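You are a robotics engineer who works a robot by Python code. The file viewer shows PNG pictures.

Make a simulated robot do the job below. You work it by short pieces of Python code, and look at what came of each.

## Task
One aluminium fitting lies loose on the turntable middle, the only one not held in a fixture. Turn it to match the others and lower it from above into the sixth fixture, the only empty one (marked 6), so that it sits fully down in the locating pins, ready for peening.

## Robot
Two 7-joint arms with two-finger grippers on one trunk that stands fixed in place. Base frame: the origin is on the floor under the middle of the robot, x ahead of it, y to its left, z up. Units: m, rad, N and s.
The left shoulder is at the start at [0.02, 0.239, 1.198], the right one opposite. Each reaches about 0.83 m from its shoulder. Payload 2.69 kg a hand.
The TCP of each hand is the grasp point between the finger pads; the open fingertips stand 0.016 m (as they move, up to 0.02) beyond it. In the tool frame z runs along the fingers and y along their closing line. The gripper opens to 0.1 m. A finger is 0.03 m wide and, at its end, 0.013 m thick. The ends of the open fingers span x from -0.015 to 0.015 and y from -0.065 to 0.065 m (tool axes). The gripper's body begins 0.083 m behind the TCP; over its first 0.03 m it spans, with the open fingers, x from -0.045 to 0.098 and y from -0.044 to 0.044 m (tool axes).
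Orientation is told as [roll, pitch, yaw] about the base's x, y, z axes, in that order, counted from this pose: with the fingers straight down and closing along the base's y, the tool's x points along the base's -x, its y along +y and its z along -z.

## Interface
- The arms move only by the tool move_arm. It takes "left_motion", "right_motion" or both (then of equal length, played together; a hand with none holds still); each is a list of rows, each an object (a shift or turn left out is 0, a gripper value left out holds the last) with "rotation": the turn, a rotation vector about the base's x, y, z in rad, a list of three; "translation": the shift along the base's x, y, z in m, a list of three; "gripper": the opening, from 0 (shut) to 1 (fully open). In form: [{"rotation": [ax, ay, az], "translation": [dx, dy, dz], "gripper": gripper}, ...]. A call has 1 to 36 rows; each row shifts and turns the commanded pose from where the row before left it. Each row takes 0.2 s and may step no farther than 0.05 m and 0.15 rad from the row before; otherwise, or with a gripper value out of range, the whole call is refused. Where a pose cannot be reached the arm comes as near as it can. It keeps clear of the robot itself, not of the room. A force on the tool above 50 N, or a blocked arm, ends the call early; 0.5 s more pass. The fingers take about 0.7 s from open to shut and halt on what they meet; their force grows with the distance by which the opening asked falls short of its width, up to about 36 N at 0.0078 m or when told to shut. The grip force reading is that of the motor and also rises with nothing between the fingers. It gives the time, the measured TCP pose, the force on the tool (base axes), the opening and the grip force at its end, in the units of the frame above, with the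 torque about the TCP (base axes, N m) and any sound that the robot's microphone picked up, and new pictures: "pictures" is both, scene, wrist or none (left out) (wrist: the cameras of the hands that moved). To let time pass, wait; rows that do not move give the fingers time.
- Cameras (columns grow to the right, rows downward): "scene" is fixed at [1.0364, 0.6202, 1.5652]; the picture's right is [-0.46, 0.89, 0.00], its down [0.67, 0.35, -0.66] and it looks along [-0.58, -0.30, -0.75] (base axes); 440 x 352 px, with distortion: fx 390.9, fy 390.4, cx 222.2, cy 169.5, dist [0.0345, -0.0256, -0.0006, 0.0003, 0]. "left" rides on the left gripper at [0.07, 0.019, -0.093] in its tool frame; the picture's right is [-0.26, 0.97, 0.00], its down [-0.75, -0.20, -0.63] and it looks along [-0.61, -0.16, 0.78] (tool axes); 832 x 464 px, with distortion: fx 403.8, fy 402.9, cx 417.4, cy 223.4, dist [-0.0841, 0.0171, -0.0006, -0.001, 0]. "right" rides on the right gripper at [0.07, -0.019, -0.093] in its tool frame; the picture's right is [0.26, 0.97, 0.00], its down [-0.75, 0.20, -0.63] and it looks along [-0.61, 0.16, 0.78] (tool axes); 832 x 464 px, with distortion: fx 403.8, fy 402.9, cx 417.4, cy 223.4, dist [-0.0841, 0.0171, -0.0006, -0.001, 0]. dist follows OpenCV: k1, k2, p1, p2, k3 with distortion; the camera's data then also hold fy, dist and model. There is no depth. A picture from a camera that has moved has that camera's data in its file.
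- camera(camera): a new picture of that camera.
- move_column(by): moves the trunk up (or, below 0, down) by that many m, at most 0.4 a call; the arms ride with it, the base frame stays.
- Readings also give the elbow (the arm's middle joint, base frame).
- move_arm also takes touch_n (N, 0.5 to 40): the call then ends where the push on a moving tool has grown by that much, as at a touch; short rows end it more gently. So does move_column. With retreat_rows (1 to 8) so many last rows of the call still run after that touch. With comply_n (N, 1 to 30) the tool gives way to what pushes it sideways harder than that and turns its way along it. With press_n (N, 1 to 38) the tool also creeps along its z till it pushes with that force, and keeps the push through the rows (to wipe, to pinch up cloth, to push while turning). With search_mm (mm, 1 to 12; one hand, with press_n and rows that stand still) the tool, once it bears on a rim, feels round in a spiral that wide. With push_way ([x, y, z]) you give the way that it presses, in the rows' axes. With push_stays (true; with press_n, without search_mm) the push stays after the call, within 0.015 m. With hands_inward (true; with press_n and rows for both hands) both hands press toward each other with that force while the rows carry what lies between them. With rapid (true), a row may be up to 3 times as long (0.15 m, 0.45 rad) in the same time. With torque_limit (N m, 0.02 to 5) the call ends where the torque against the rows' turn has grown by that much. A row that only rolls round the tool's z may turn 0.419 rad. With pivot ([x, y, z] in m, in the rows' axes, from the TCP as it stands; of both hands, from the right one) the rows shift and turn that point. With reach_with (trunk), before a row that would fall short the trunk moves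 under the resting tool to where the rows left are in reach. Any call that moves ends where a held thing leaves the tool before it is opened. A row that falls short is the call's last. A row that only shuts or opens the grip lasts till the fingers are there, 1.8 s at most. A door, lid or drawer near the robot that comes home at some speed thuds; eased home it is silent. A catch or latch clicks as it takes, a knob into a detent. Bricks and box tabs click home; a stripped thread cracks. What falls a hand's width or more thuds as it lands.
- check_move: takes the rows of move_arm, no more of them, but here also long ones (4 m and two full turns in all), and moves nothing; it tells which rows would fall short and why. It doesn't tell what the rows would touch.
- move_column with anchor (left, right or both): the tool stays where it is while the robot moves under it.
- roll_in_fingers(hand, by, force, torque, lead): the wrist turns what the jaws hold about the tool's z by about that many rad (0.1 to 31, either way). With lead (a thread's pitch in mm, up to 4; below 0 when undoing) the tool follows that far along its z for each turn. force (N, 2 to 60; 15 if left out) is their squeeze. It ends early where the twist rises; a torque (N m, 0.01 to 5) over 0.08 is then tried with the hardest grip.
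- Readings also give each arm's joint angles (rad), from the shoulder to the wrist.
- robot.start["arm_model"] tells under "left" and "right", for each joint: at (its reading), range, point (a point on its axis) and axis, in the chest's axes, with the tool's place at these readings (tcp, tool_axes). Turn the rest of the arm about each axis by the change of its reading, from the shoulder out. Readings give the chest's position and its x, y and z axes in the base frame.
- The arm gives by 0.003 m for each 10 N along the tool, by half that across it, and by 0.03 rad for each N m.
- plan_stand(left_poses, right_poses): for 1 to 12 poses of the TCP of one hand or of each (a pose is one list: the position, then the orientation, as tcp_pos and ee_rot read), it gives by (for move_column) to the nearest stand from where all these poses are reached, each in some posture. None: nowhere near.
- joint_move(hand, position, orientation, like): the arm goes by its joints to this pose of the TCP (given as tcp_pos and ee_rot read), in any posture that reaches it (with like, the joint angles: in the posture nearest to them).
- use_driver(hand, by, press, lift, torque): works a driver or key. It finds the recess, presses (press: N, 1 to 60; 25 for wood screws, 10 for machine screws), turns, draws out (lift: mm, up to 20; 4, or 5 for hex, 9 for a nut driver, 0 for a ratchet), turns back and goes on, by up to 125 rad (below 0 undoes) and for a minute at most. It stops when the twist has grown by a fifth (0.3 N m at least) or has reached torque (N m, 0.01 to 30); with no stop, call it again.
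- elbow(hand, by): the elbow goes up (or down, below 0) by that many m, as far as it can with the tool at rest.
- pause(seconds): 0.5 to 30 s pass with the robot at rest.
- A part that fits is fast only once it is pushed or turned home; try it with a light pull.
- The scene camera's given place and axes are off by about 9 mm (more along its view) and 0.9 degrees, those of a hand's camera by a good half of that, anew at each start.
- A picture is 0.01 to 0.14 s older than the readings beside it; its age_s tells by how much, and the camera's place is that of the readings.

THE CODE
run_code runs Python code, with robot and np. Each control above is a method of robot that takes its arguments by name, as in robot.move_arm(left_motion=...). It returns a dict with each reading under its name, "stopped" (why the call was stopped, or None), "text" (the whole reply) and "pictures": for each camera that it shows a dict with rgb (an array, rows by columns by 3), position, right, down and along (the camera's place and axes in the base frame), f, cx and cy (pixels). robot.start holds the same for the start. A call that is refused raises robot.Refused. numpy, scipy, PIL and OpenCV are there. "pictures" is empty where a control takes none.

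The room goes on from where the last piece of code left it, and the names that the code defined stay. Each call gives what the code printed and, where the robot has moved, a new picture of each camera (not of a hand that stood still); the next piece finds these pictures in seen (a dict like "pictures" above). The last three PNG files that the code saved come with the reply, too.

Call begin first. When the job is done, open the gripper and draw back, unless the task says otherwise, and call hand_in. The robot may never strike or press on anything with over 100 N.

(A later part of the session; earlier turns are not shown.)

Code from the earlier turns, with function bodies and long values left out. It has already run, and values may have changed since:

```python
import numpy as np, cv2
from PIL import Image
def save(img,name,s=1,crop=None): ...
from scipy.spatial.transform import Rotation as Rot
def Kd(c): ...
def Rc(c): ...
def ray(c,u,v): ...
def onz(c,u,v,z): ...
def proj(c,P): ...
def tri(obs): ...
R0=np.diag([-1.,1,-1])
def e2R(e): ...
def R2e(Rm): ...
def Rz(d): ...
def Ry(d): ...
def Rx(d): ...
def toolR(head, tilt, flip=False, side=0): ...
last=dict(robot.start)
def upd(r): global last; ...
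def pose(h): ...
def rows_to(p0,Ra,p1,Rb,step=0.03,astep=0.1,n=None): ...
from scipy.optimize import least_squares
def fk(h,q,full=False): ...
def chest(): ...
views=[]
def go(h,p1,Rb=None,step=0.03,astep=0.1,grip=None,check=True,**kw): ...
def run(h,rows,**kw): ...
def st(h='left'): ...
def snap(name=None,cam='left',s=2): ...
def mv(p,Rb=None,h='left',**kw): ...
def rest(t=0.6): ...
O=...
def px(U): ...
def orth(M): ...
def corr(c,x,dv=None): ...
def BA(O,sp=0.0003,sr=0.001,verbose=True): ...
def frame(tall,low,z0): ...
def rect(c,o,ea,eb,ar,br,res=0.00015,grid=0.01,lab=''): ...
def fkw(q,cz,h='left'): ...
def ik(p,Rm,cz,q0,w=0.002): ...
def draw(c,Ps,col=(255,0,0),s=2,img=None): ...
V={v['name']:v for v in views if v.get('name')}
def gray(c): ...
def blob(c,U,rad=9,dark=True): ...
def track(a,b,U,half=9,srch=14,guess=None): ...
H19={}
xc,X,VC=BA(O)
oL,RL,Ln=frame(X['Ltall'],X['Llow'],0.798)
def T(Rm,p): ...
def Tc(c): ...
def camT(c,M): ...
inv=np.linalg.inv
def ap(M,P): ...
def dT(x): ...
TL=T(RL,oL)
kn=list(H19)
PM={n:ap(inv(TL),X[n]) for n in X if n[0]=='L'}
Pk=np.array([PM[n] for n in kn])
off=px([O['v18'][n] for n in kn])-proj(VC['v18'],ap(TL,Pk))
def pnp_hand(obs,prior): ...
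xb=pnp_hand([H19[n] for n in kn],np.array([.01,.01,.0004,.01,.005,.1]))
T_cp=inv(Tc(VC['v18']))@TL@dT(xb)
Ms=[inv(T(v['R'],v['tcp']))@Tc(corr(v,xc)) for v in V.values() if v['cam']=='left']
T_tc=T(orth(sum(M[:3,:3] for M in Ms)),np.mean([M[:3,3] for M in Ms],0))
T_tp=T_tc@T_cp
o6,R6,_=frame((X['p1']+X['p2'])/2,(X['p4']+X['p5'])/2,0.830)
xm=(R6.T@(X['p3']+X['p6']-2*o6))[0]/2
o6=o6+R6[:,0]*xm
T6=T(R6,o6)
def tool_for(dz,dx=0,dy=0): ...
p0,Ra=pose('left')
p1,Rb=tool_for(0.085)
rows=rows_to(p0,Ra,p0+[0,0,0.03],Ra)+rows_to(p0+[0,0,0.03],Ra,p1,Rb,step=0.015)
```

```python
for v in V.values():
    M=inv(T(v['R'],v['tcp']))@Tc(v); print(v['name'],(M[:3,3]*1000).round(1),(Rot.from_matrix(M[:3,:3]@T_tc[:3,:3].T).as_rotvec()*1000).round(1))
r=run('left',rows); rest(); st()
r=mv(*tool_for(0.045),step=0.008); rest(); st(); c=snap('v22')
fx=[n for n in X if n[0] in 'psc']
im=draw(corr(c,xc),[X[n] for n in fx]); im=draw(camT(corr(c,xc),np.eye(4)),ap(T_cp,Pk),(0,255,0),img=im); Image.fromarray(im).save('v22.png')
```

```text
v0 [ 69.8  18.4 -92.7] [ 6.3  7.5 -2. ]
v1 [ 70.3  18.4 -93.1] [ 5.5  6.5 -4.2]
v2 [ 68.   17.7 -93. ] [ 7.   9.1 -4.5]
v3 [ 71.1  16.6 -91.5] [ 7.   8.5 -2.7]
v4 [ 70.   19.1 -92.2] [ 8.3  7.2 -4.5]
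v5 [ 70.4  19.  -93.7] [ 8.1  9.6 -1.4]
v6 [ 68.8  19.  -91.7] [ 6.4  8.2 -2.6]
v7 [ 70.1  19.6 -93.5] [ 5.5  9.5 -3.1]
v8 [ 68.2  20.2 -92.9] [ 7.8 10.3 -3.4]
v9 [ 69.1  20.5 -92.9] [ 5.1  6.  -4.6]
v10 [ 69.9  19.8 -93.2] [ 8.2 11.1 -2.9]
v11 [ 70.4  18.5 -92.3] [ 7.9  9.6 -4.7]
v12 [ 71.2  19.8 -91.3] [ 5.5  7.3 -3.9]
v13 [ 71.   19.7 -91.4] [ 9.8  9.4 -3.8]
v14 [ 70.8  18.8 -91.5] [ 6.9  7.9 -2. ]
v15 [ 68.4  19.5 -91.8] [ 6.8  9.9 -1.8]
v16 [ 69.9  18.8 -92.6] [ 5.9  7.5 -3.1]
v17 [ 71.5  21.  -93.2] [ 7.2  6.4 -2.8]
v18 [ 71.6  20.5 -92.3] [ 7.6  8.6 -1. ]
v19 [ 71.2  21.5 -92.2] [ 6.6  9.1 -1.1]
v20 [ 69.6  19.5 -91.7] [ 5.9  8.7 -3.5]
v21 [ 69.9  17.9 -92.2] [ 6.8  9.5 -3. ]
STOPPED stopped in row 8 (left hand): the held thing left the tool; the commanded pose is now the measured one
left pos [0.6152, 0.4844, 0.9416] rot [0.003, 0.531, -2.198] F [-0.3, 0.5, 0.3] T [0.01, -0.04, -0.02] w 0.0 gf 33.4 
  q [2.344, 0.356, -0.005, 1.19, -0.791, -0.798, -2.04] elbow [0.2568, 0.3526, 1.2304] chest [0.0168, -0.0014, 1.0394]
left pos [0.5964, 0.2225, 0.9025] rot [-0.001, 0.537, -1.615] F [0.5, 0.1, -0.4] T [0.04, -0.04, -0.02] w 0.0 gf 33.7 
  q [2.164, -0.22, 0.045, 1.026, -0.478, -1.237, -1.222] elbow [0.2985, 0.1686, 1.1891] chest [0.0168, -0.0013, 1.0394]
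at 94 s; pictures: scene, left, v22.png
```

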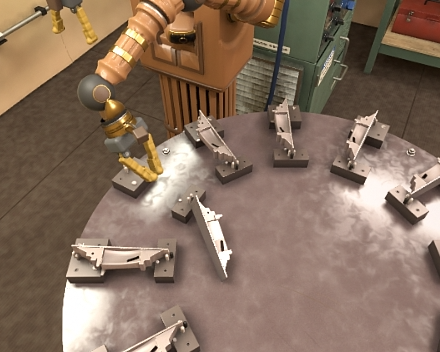

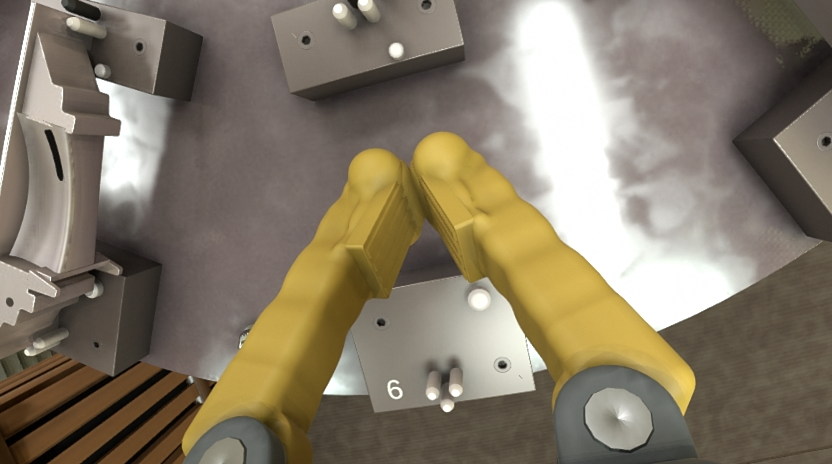

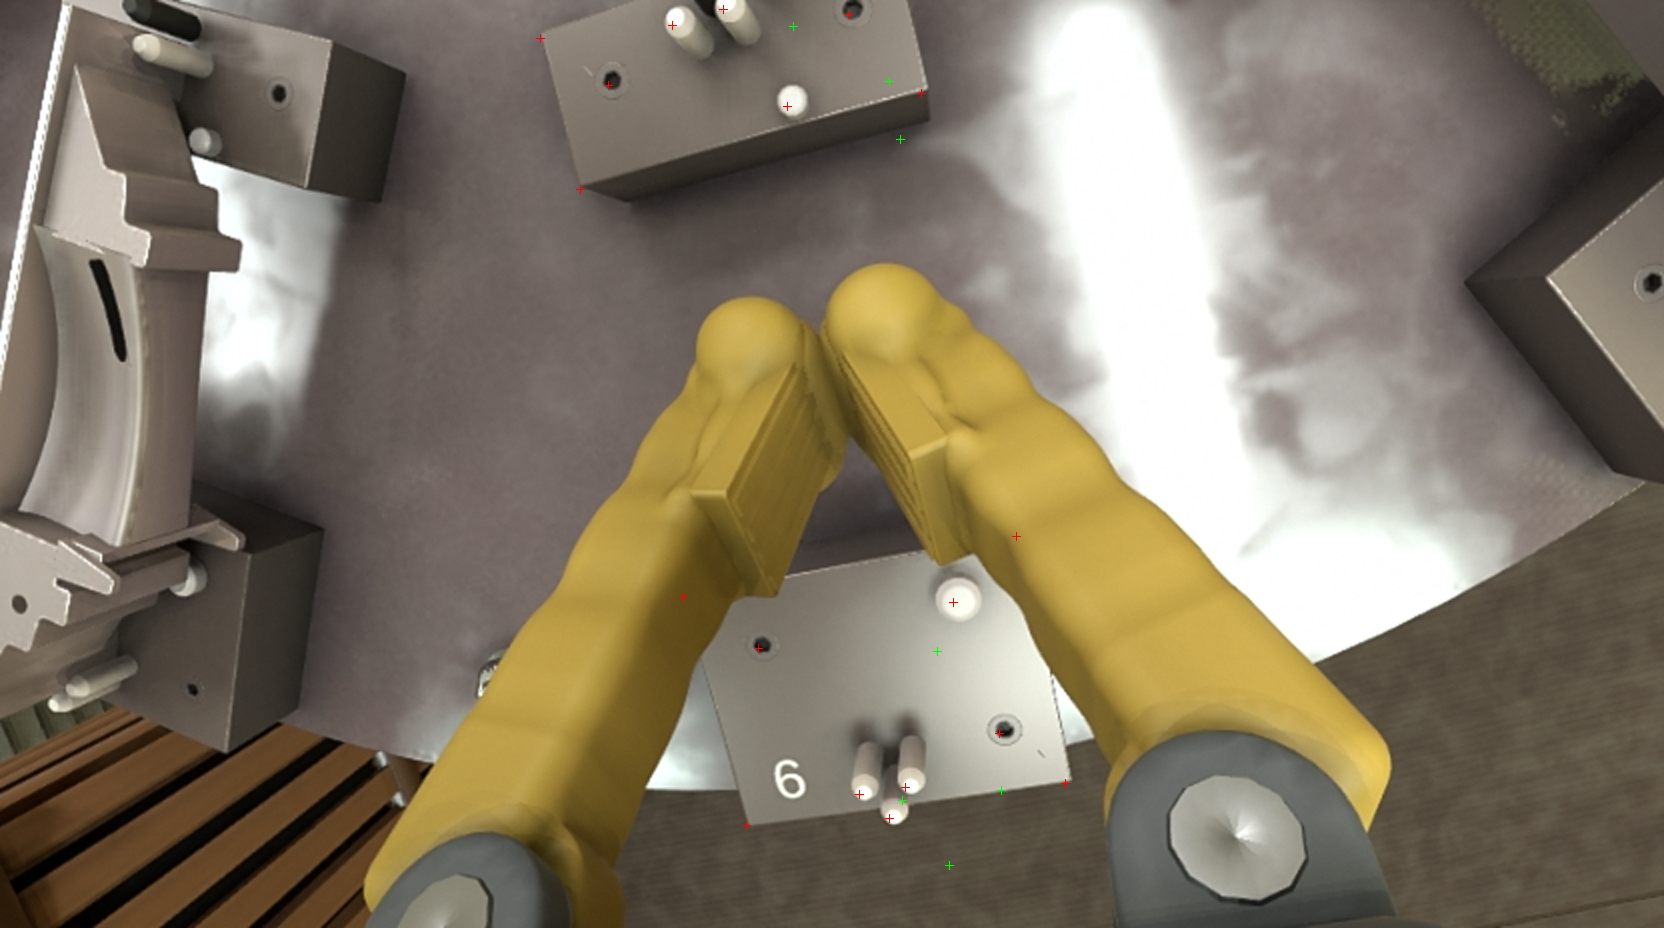

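```python
class Halt(Exception): pass
def run(h,rows,ok_stop=False,**kw):
    for i in range(0,len(rows),36):
        r=upd(robot.move_arm(**{h+'_motion':rows[i:i+36]},**kw))
        if r['stopped']:
            print('STOPPED',r['stopped'])
            if not ok_stop: st(h); raise Halt(r['stopped'])
            break
    return r
save(seen['scene']['rgb'],'sc.png',6,(130,150,290,310))
run('left',[{'translation':[0,0,0.025],'gripper':1.0}]*3)
if mv([0.62,0.39,0.96],toolR(60,32,True)): rest(); st(); snap('v23')
if mv([0.56,0.41,0.95],toolR(0,0)): rest(); st(); snap('v24')
```

```text
left pos [0.6202, 0.3903, 0.9619] rot [-0.006, 0.551, -2.097] F [-0.2, -0.2, -0.1] T [0.01, 0.0, 0.0] w 0.0999 gf 0.0 
  q [2.361, 0.131, 0.0, 1.223, -0.703, -0.894, -1.815] elbow [0.2686, 0.2813, 1.2442] chest [0.0168, -0.0013, 1.0394]
left pos [0.5608, 0.4102, 0.9502] rot [0.008, 0.001, -0.002] F [-0.7, 0.0, 0.1] T [-0.03, -0.02, -0.01] w 0.0999 gf 0.1 
  q [2.342, 0.244, -0.19, 1.077, -0.037, -1.218, -0.295] elbow [0.2635, 0.3224, 1.2328] chest [0.0168, -0.0013, 1.0394]
at 104 s; pictures: scene, left, sc.png, v23.png, v24.png
```

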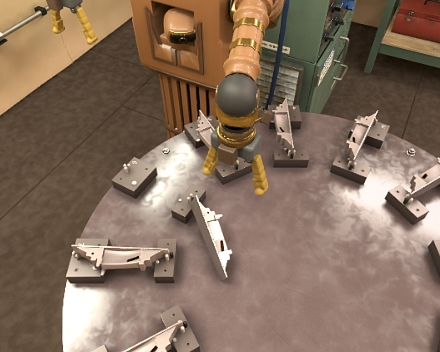

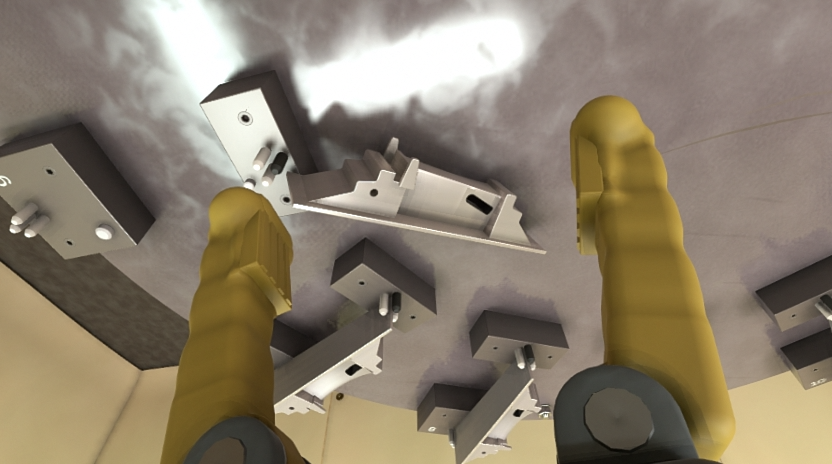

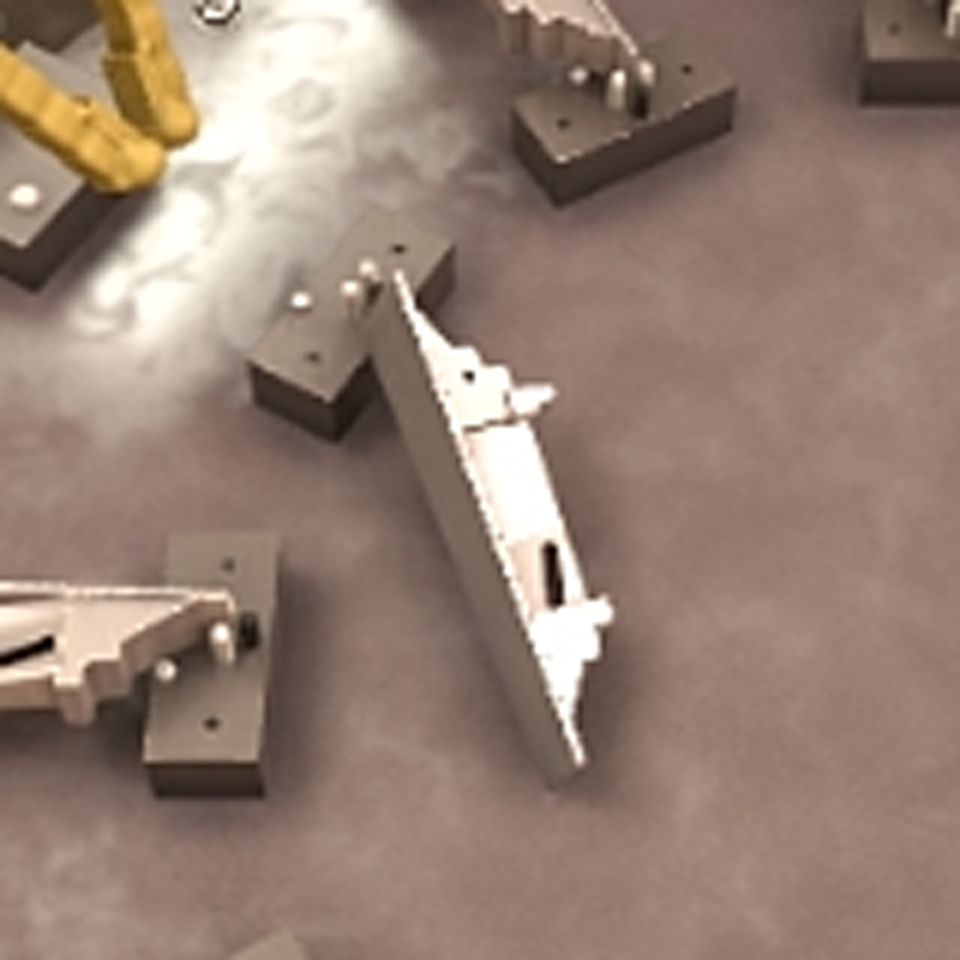

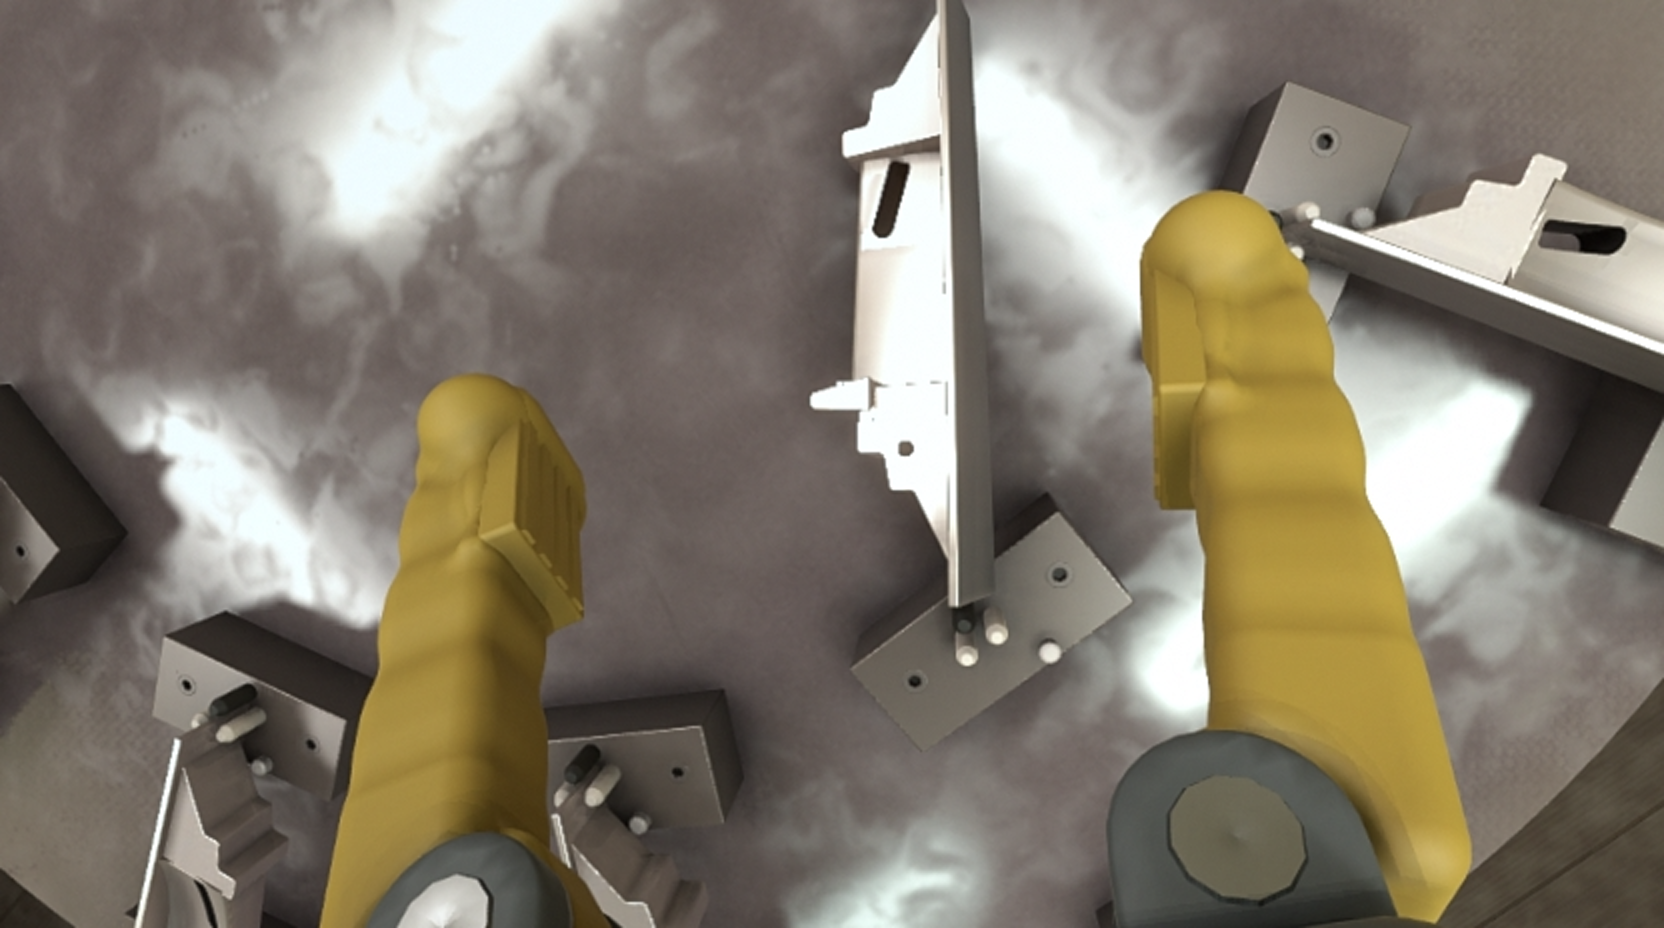

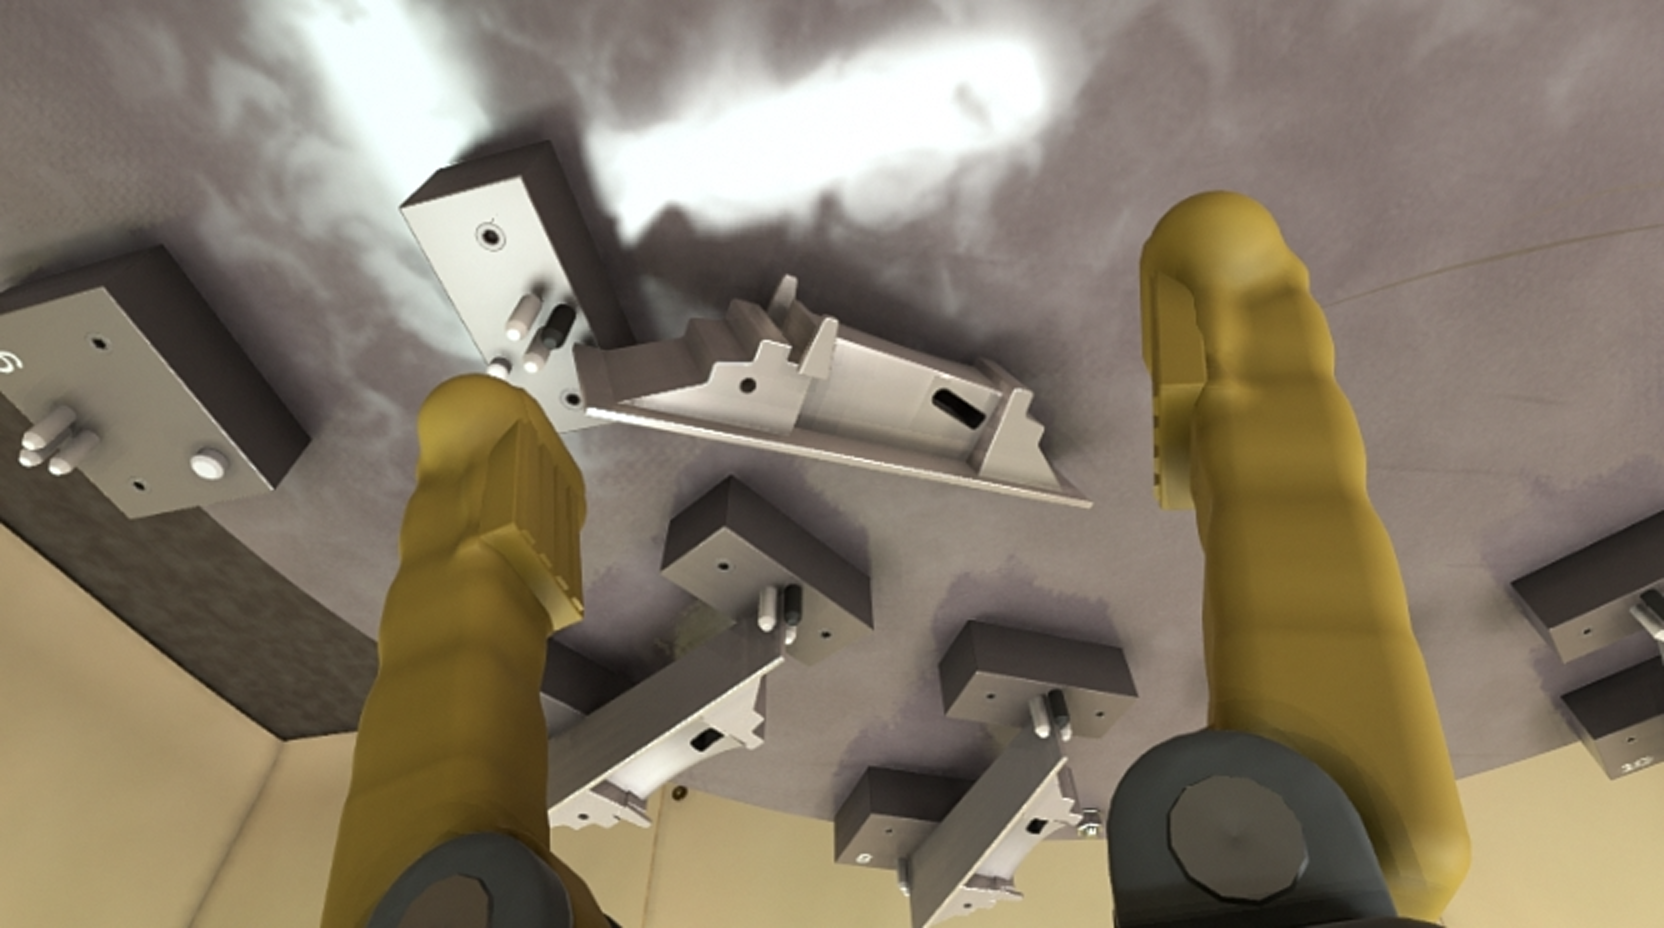

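```python
if mv([0.615,0.43,0.91],Rz(-10)@Ry(-22)@Rz(-15)@R0): rest(); st(); snap('v25')
if mv([0.655,0.43,0.93],toolR(45,38,True)): rest(); st(); snap('v26')
if mv([0.665,0.37,0.93],toolR(55,36,True,side=-10)): rest(); st(); snap('v27')
```

```text
left pos [0.6163, 0.4306, 0.9102] rot [0.107, -0.371, -0.458] F [0.9, 0.0, 0.8] T [-0.01, 0.03, -0.01] w 0.0999 gf 0.0 
  q [2.339, 0.445, -0.028, 1.199, -0.106, -0.738, -0.771] elbow [0.2496, 0.3788, 1.2178] chest [0.0168, -0.0013, 1.0394]
left pos [0.6527, 0.4303, 0.9288] rot [0.001, 0.662, -2.353] F [-0.7, -0.3, 0.2] T [0.01, 0.0, -0.04] w 0.0999 gf 0.0 
  q [2.295, 0.199, -0.049, 1.243, -0.836, -0.6, -1.955] elbow [0.2742, 0.305, 1.2243] chest [0.0168, -0.0013, 1.0394]
left pos [0.6662, 0.3702, 0.9306] rot [0.217, 0.619, -2.055] F [0.3, -0.4, 0.4] T [0.01, 0.03, -0.04] w 0.0999 gf 0.1 
  q [2.285, 0.087, -0.033, 1.232, -0.735, -0.609, -1.695] elbow [0.28, 0.2676, 1.2265] chest [0.0168, -0.0013, 1.0394]
at 113 s; pictures: scene, left, v25.png, v26.png, v27.png
```

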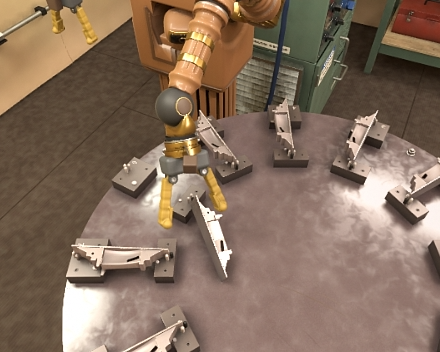

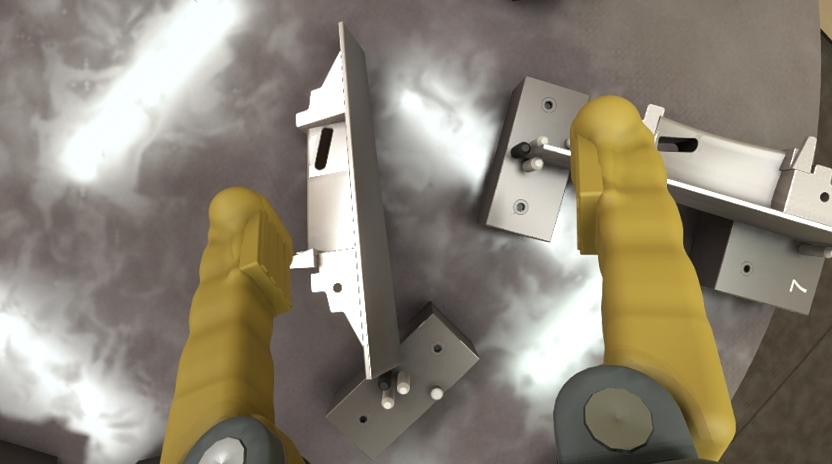

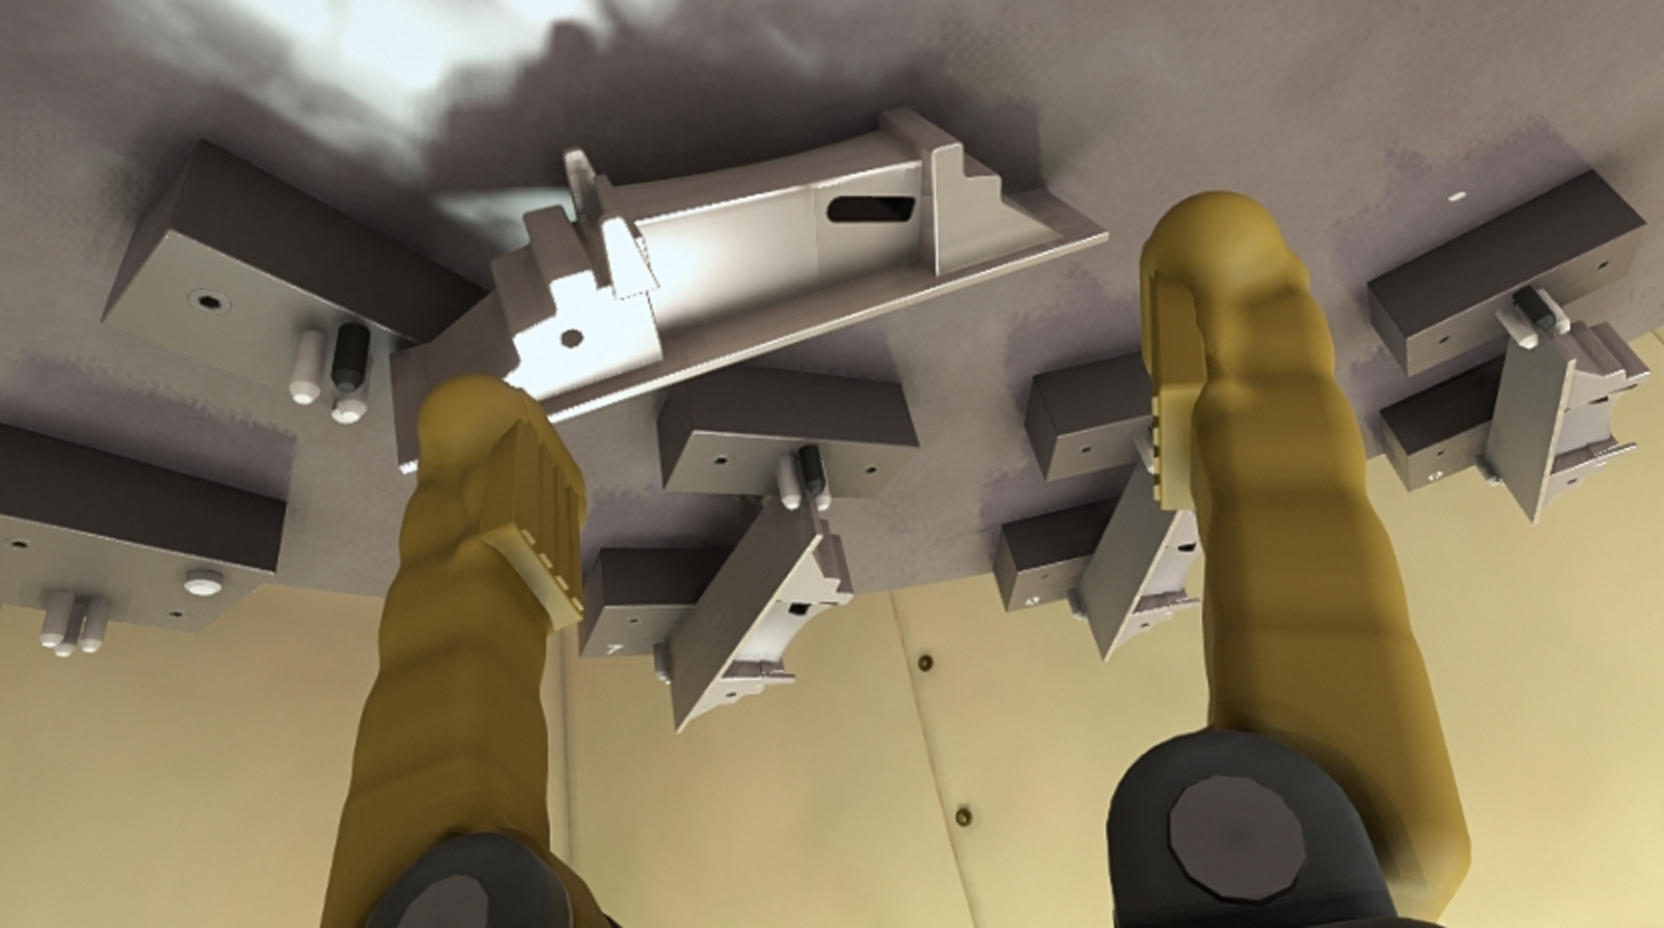

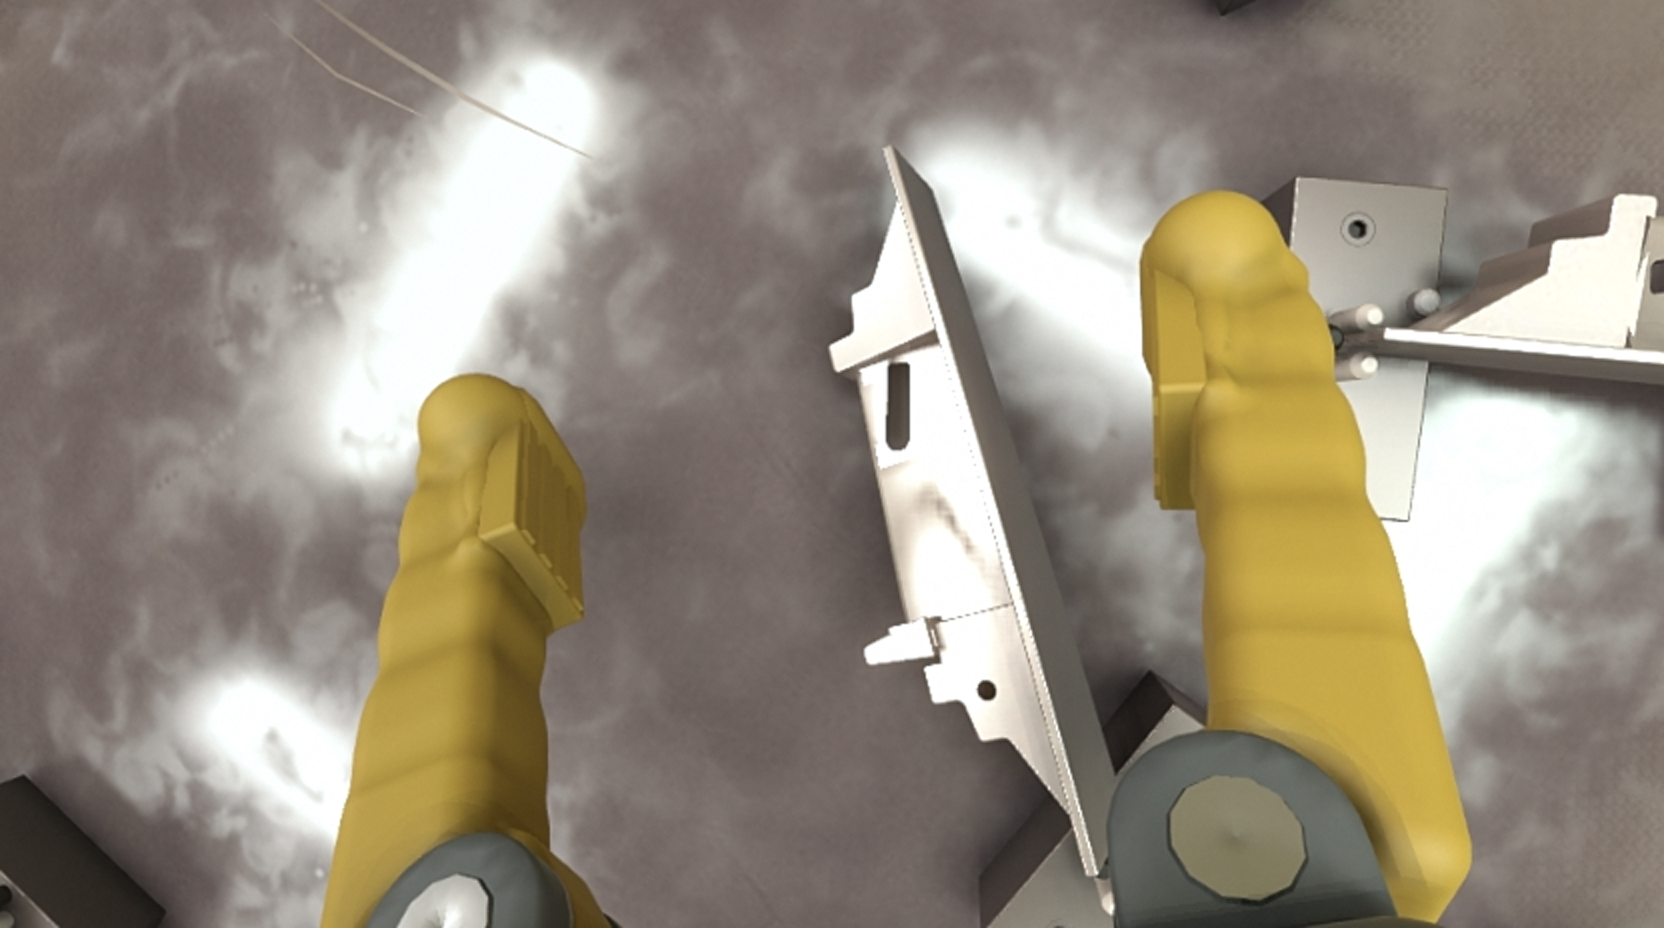

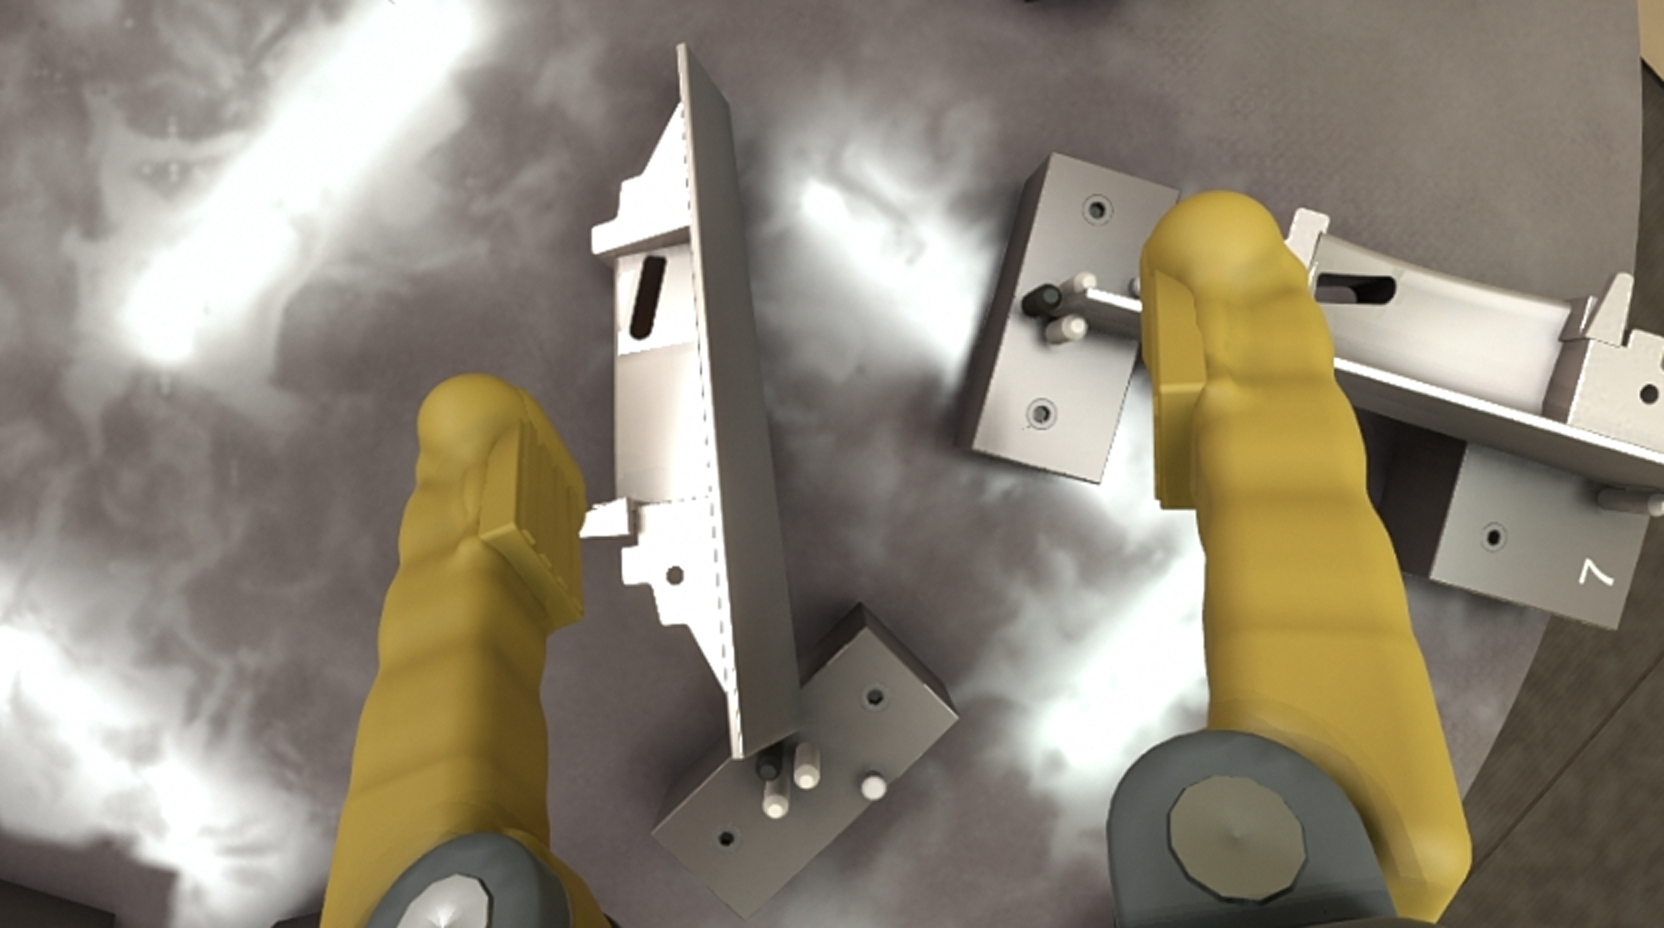

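```python
V={v['name']:v for v in views if v.get('name')}
CC=lambda n:corr(V[n],xc)
M0=dict(BT=(-.0943,0,0),BL=(.0943,0,0),TT=(-.0943,0,.0463),TL=(.0943,0,.0317),
 TTo=(-.0943,.0016,.0463),TTi=(-.0943,-.0016,.0463),TLo=(.0943,.0016,.0317),TLi=(.0943,-.0016,.0317),
 BTo=(-.0943,.0016,0),BTi=(-.0943,-.0016,0),BLo=(.0943,.0016,0),BLi=(.0943,-.0016,0),hole=PM['Lhole'])
for n in PM:
    if n.startswith('Lk'): M0[n[1:]]=PM[n]
def fitpose(obs,T0):
    def f(x): return np.concatenate([(proj(CC(v),ap(T0@dT(x),[M0[n] for n in o]))-px(list(o.values()))).ravel() for v,o in obs.items()])
    s=least_squares(f,np.zeros(6),x_scale=1e-3); print('rms px',np.sqrt(np.mean(s.fun**2)).round(2),'max',np.abs(s.fun).max().round(1)); return T0@dT(s.x)
def desc(M): print('origin',M[:3,3],'x',M[:3,0],'y',M[:3,1],'z',M[:3,2],'heading',np.degrees(np.arctan2(M[1,0],M[0,0])).round(1))
obs={'v23':dict(BT=(954,605),TTo=(995,594)),'v24':dict(BT=(587,411),BL=(1091,504),TTi=(574,344)),'v25':dict(BT=(401,469),BL=(1108,236),TTi=(391,353),TLi=(1045,186)),
'v26':dict(BT=(1092,875),BL=(888,147),TLo=(932,190)),'v27':dict(BT=(737,757),BL=(682,44),TTo=(799,732),TLo=(730,105))}
TD=fitpose(obs,T(Rz(50)@Rx(180),[0.66,0.40,0.85])); desc(TD)
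ex=dict(holeU={'v23':(905,448),'v24':(748,385),'v25':(572,338),'v26':(987,690),'v27':(675,575)},
lipT={'v25':(637,224),'v24':(836,338),'v26':(906,621),'v27':(617,500)},lipL={'v25':(921,162),'v24':(1003,393),'v27':(615,262),'v26':(858,372)},
lugB={'v24':(829,320),'v25':(617,219),'v26':(866,655),'v23':(811,400)},lugT={'v24':(790,277),'v25':(573,152)},
wallT={'v25':(615,187),'v24':(812,316)},llugB={'v25':(947,147),'v24':(1023,391),'v26':(831,354),'v27':(592,238)},llugT={'v25':(894,111),'v24':(982,359)},
patch={'v25':(816,199),'v24':(935,377),'v27':(619,355),'v26':(880,468)},inL={'v25':(938,275),'v24':(979,470)})
for n,o in ex.items():
    P,e=tri([(CC(v),*px(u)) for v,u in o.items()]); M0[n]=ap(inv(TD),P); print(n,(M0[n]*1000).round(1),np.abs(e).max(),P)
a=rect(CC('v25'),ap(TD,[0,-0.0325,0]),TD[:3,0],TD[:3,2],(-0.11,0.11),(-0.02,0.06),lab='v25 y=-32.5')
b=rect(CC('v24'),ap(TD,[0,-0.0325,0]),TD[:3,0],TD[:3,2],(-0.11,0.11),(-0.02,0.06),lab='v24 y=-32.5')
Image.fromarray(np.vstack([a,b])).save('side.png')
save(V['v25']['rgb'],'crop.png',5,(230,40,560,220))
```

```text
rms px 1.25 max 2.9
origin [0.6569 0.4024 0.8523] x [ 0.6403  0.7279 -0.2451] y [ 0.767  -0.5891  0.2542] z [ 0.0406 -0.3508 -0.9356] heading 48.7
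holeU [-50.8 -14.9   6.2] 2.3 [0.6131 0.3721 0.8551]
lipT [-28.8 -33.5  11.5] 3.0 [0.6132 0.3972 0.8401]
lipL [ 40.3 -29.9  11.9] 0.8 [0.6602 0.4452 0.8237]
lugB [-36.3 -41.8   0.6] 2.8 [0.6016 0.4004 0.85  ]
lugT [-36.1 -41.   40.5] 0.3 [0.6039 0.3861 0.8128]
wallT [-29.8 -34.3  29.2] 1.4 [0.6126 0.3907 0.8235]
llugB [ 45.7 -34.    7.6] 2.5 [0.6603 0.4531 0.8254]
llugT [ 46.4 -32.6  38. ] 0.5 [0.6632 0.4421 0.7971]
patch [ 11.3 -29.4  10.2] 1.4 [0.642  0.4244 0.8325]
inL [39.5 -3.2  3.1] 0.9 [0.6798 0.432  0.8389]
at 113 s; pictures: side.png, crop.png
```

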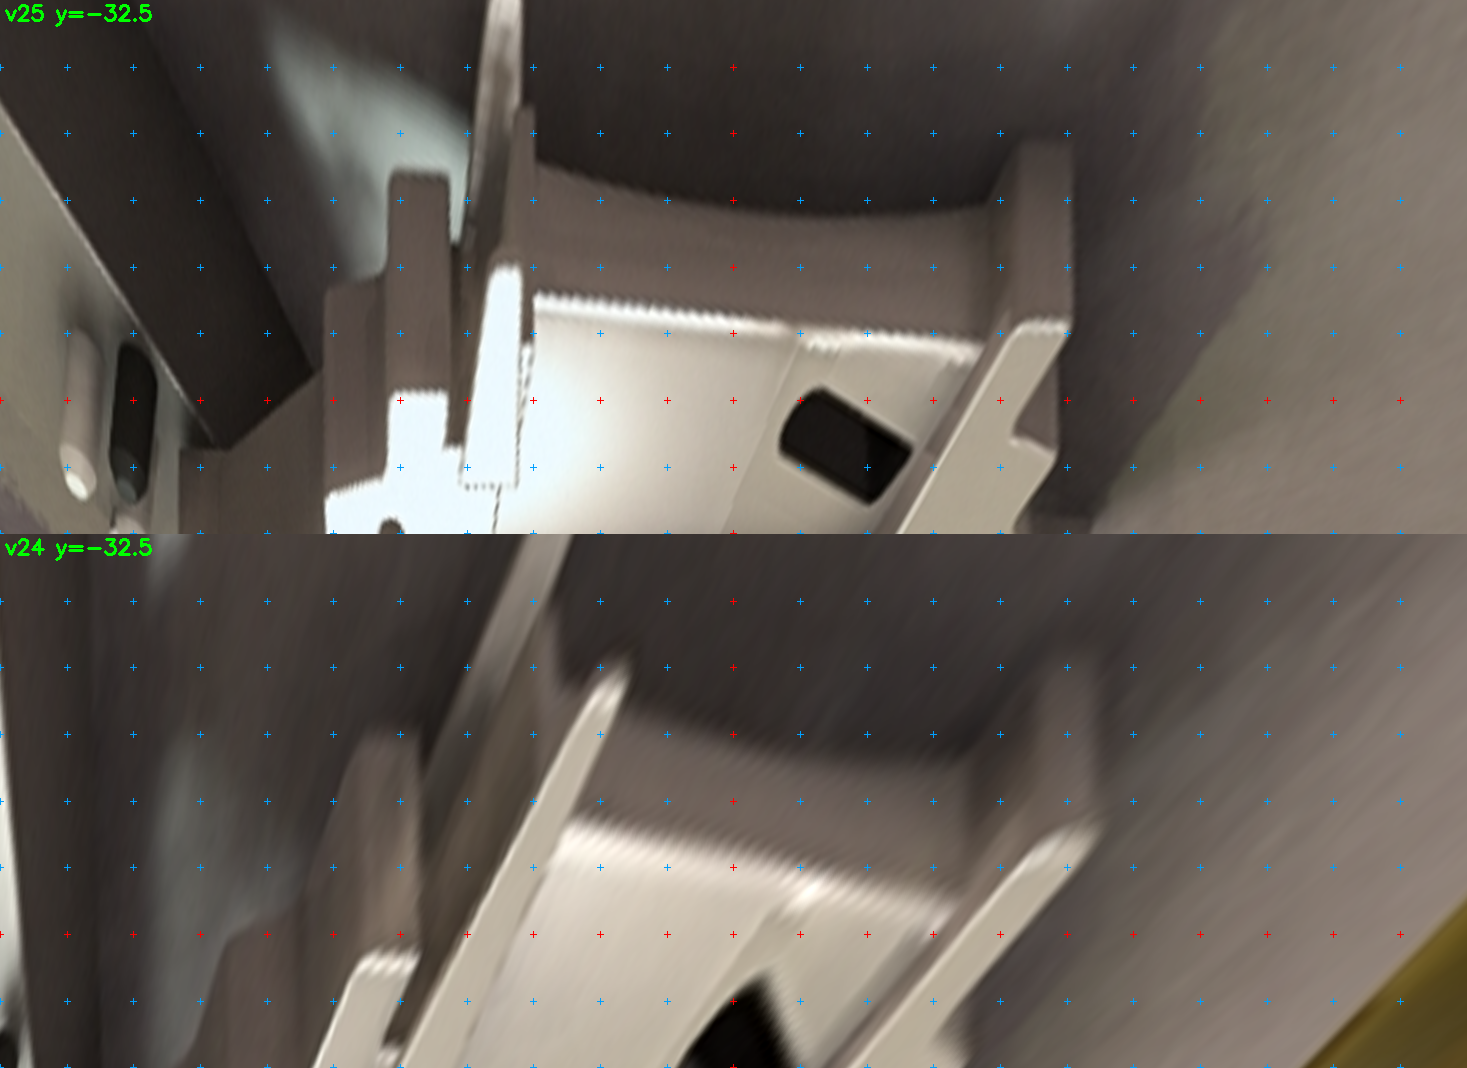

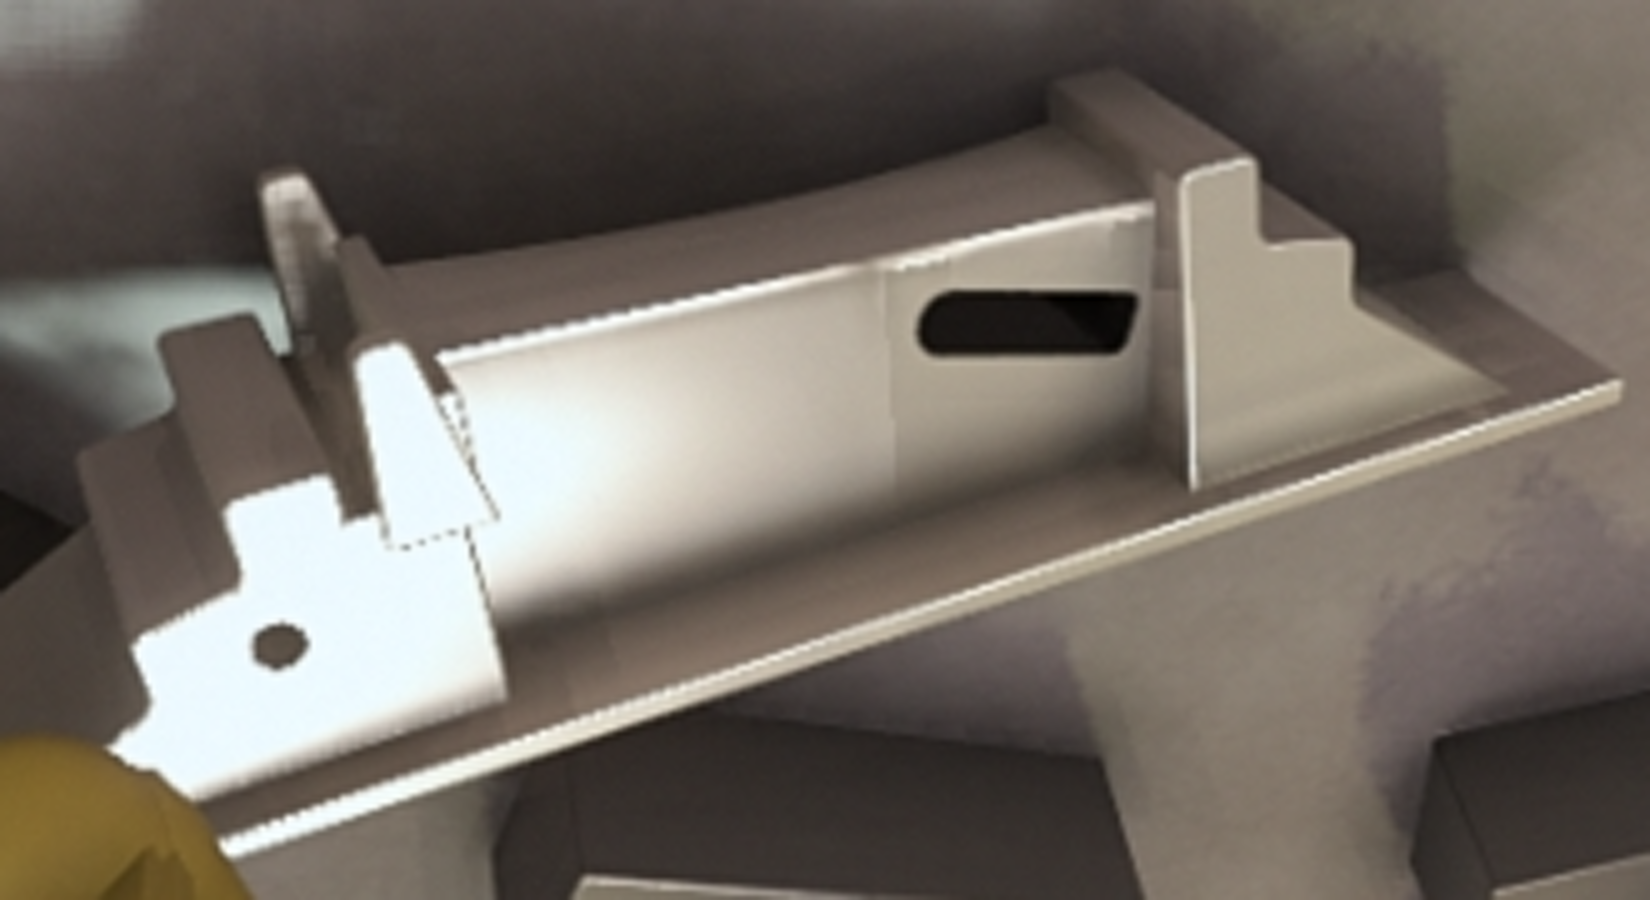

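```python
mv([0.55,0.3,1.0],toolR(90,0,True)); mv([0.47,0.12,1.0],toolR(90,0,True))
run('left',[{'gripper':0.34}]*3); st()
mv([0.45,-0.06,0.99],Rz(90)@Ry(-51)@Rz(-15)@R0,h='right'); st('right'); rest()
c=snap('r0','right',2)
p,Rm=pose('left')
im=rect(c,p,Rm[:,1],-Rm[:,2],(-0.07,0.07),(-0.03,0.12),res=0.00015); Image.fromarray(im).save('prof.png')
```

```text
left pos [0.4709, 0.1201, 0.9995] rot [-0.002, 0.0, -1.573] F [-0.2, 0.6, -0.4] T [-0.01, -0.02, -0.01] w 0.0341 gf 0.1 
  q [2.677, -0.005, 0.365, 1.58, -0.182, -1.114, -1.166] elbow [0.1896, 0.2243, 1.3152] chest [0.0167, -0.0013, 1.0394]
NOT MOVED: right hand would fall short: row 14, 15, 16 (row 14: joint 3, 7 at its end (1 is at the shoulder); short by 0.009 m and 0.07 rad; another posture of the arm reaches the last pose; with reach_with the robot looks for a place from which the rows are in reach)
right pos [0.3282, -0.2021, 0.9899] rot [-0.001, 0.001, 0.001] F [0.4, 0.7, 0.4] T [0.0, 0.02, 0.01] w 0.1001 gf 0.0 
  q [2.29, 0.908, 1.333, 2.208, 2.103, 1.59, -1.888] elbow [0.1933, -0.4731, 1.1792] chest [0.0167, -0.0013, 1.0394]
at 119 s; pictures: scene, left, r0.png, prof.png
```

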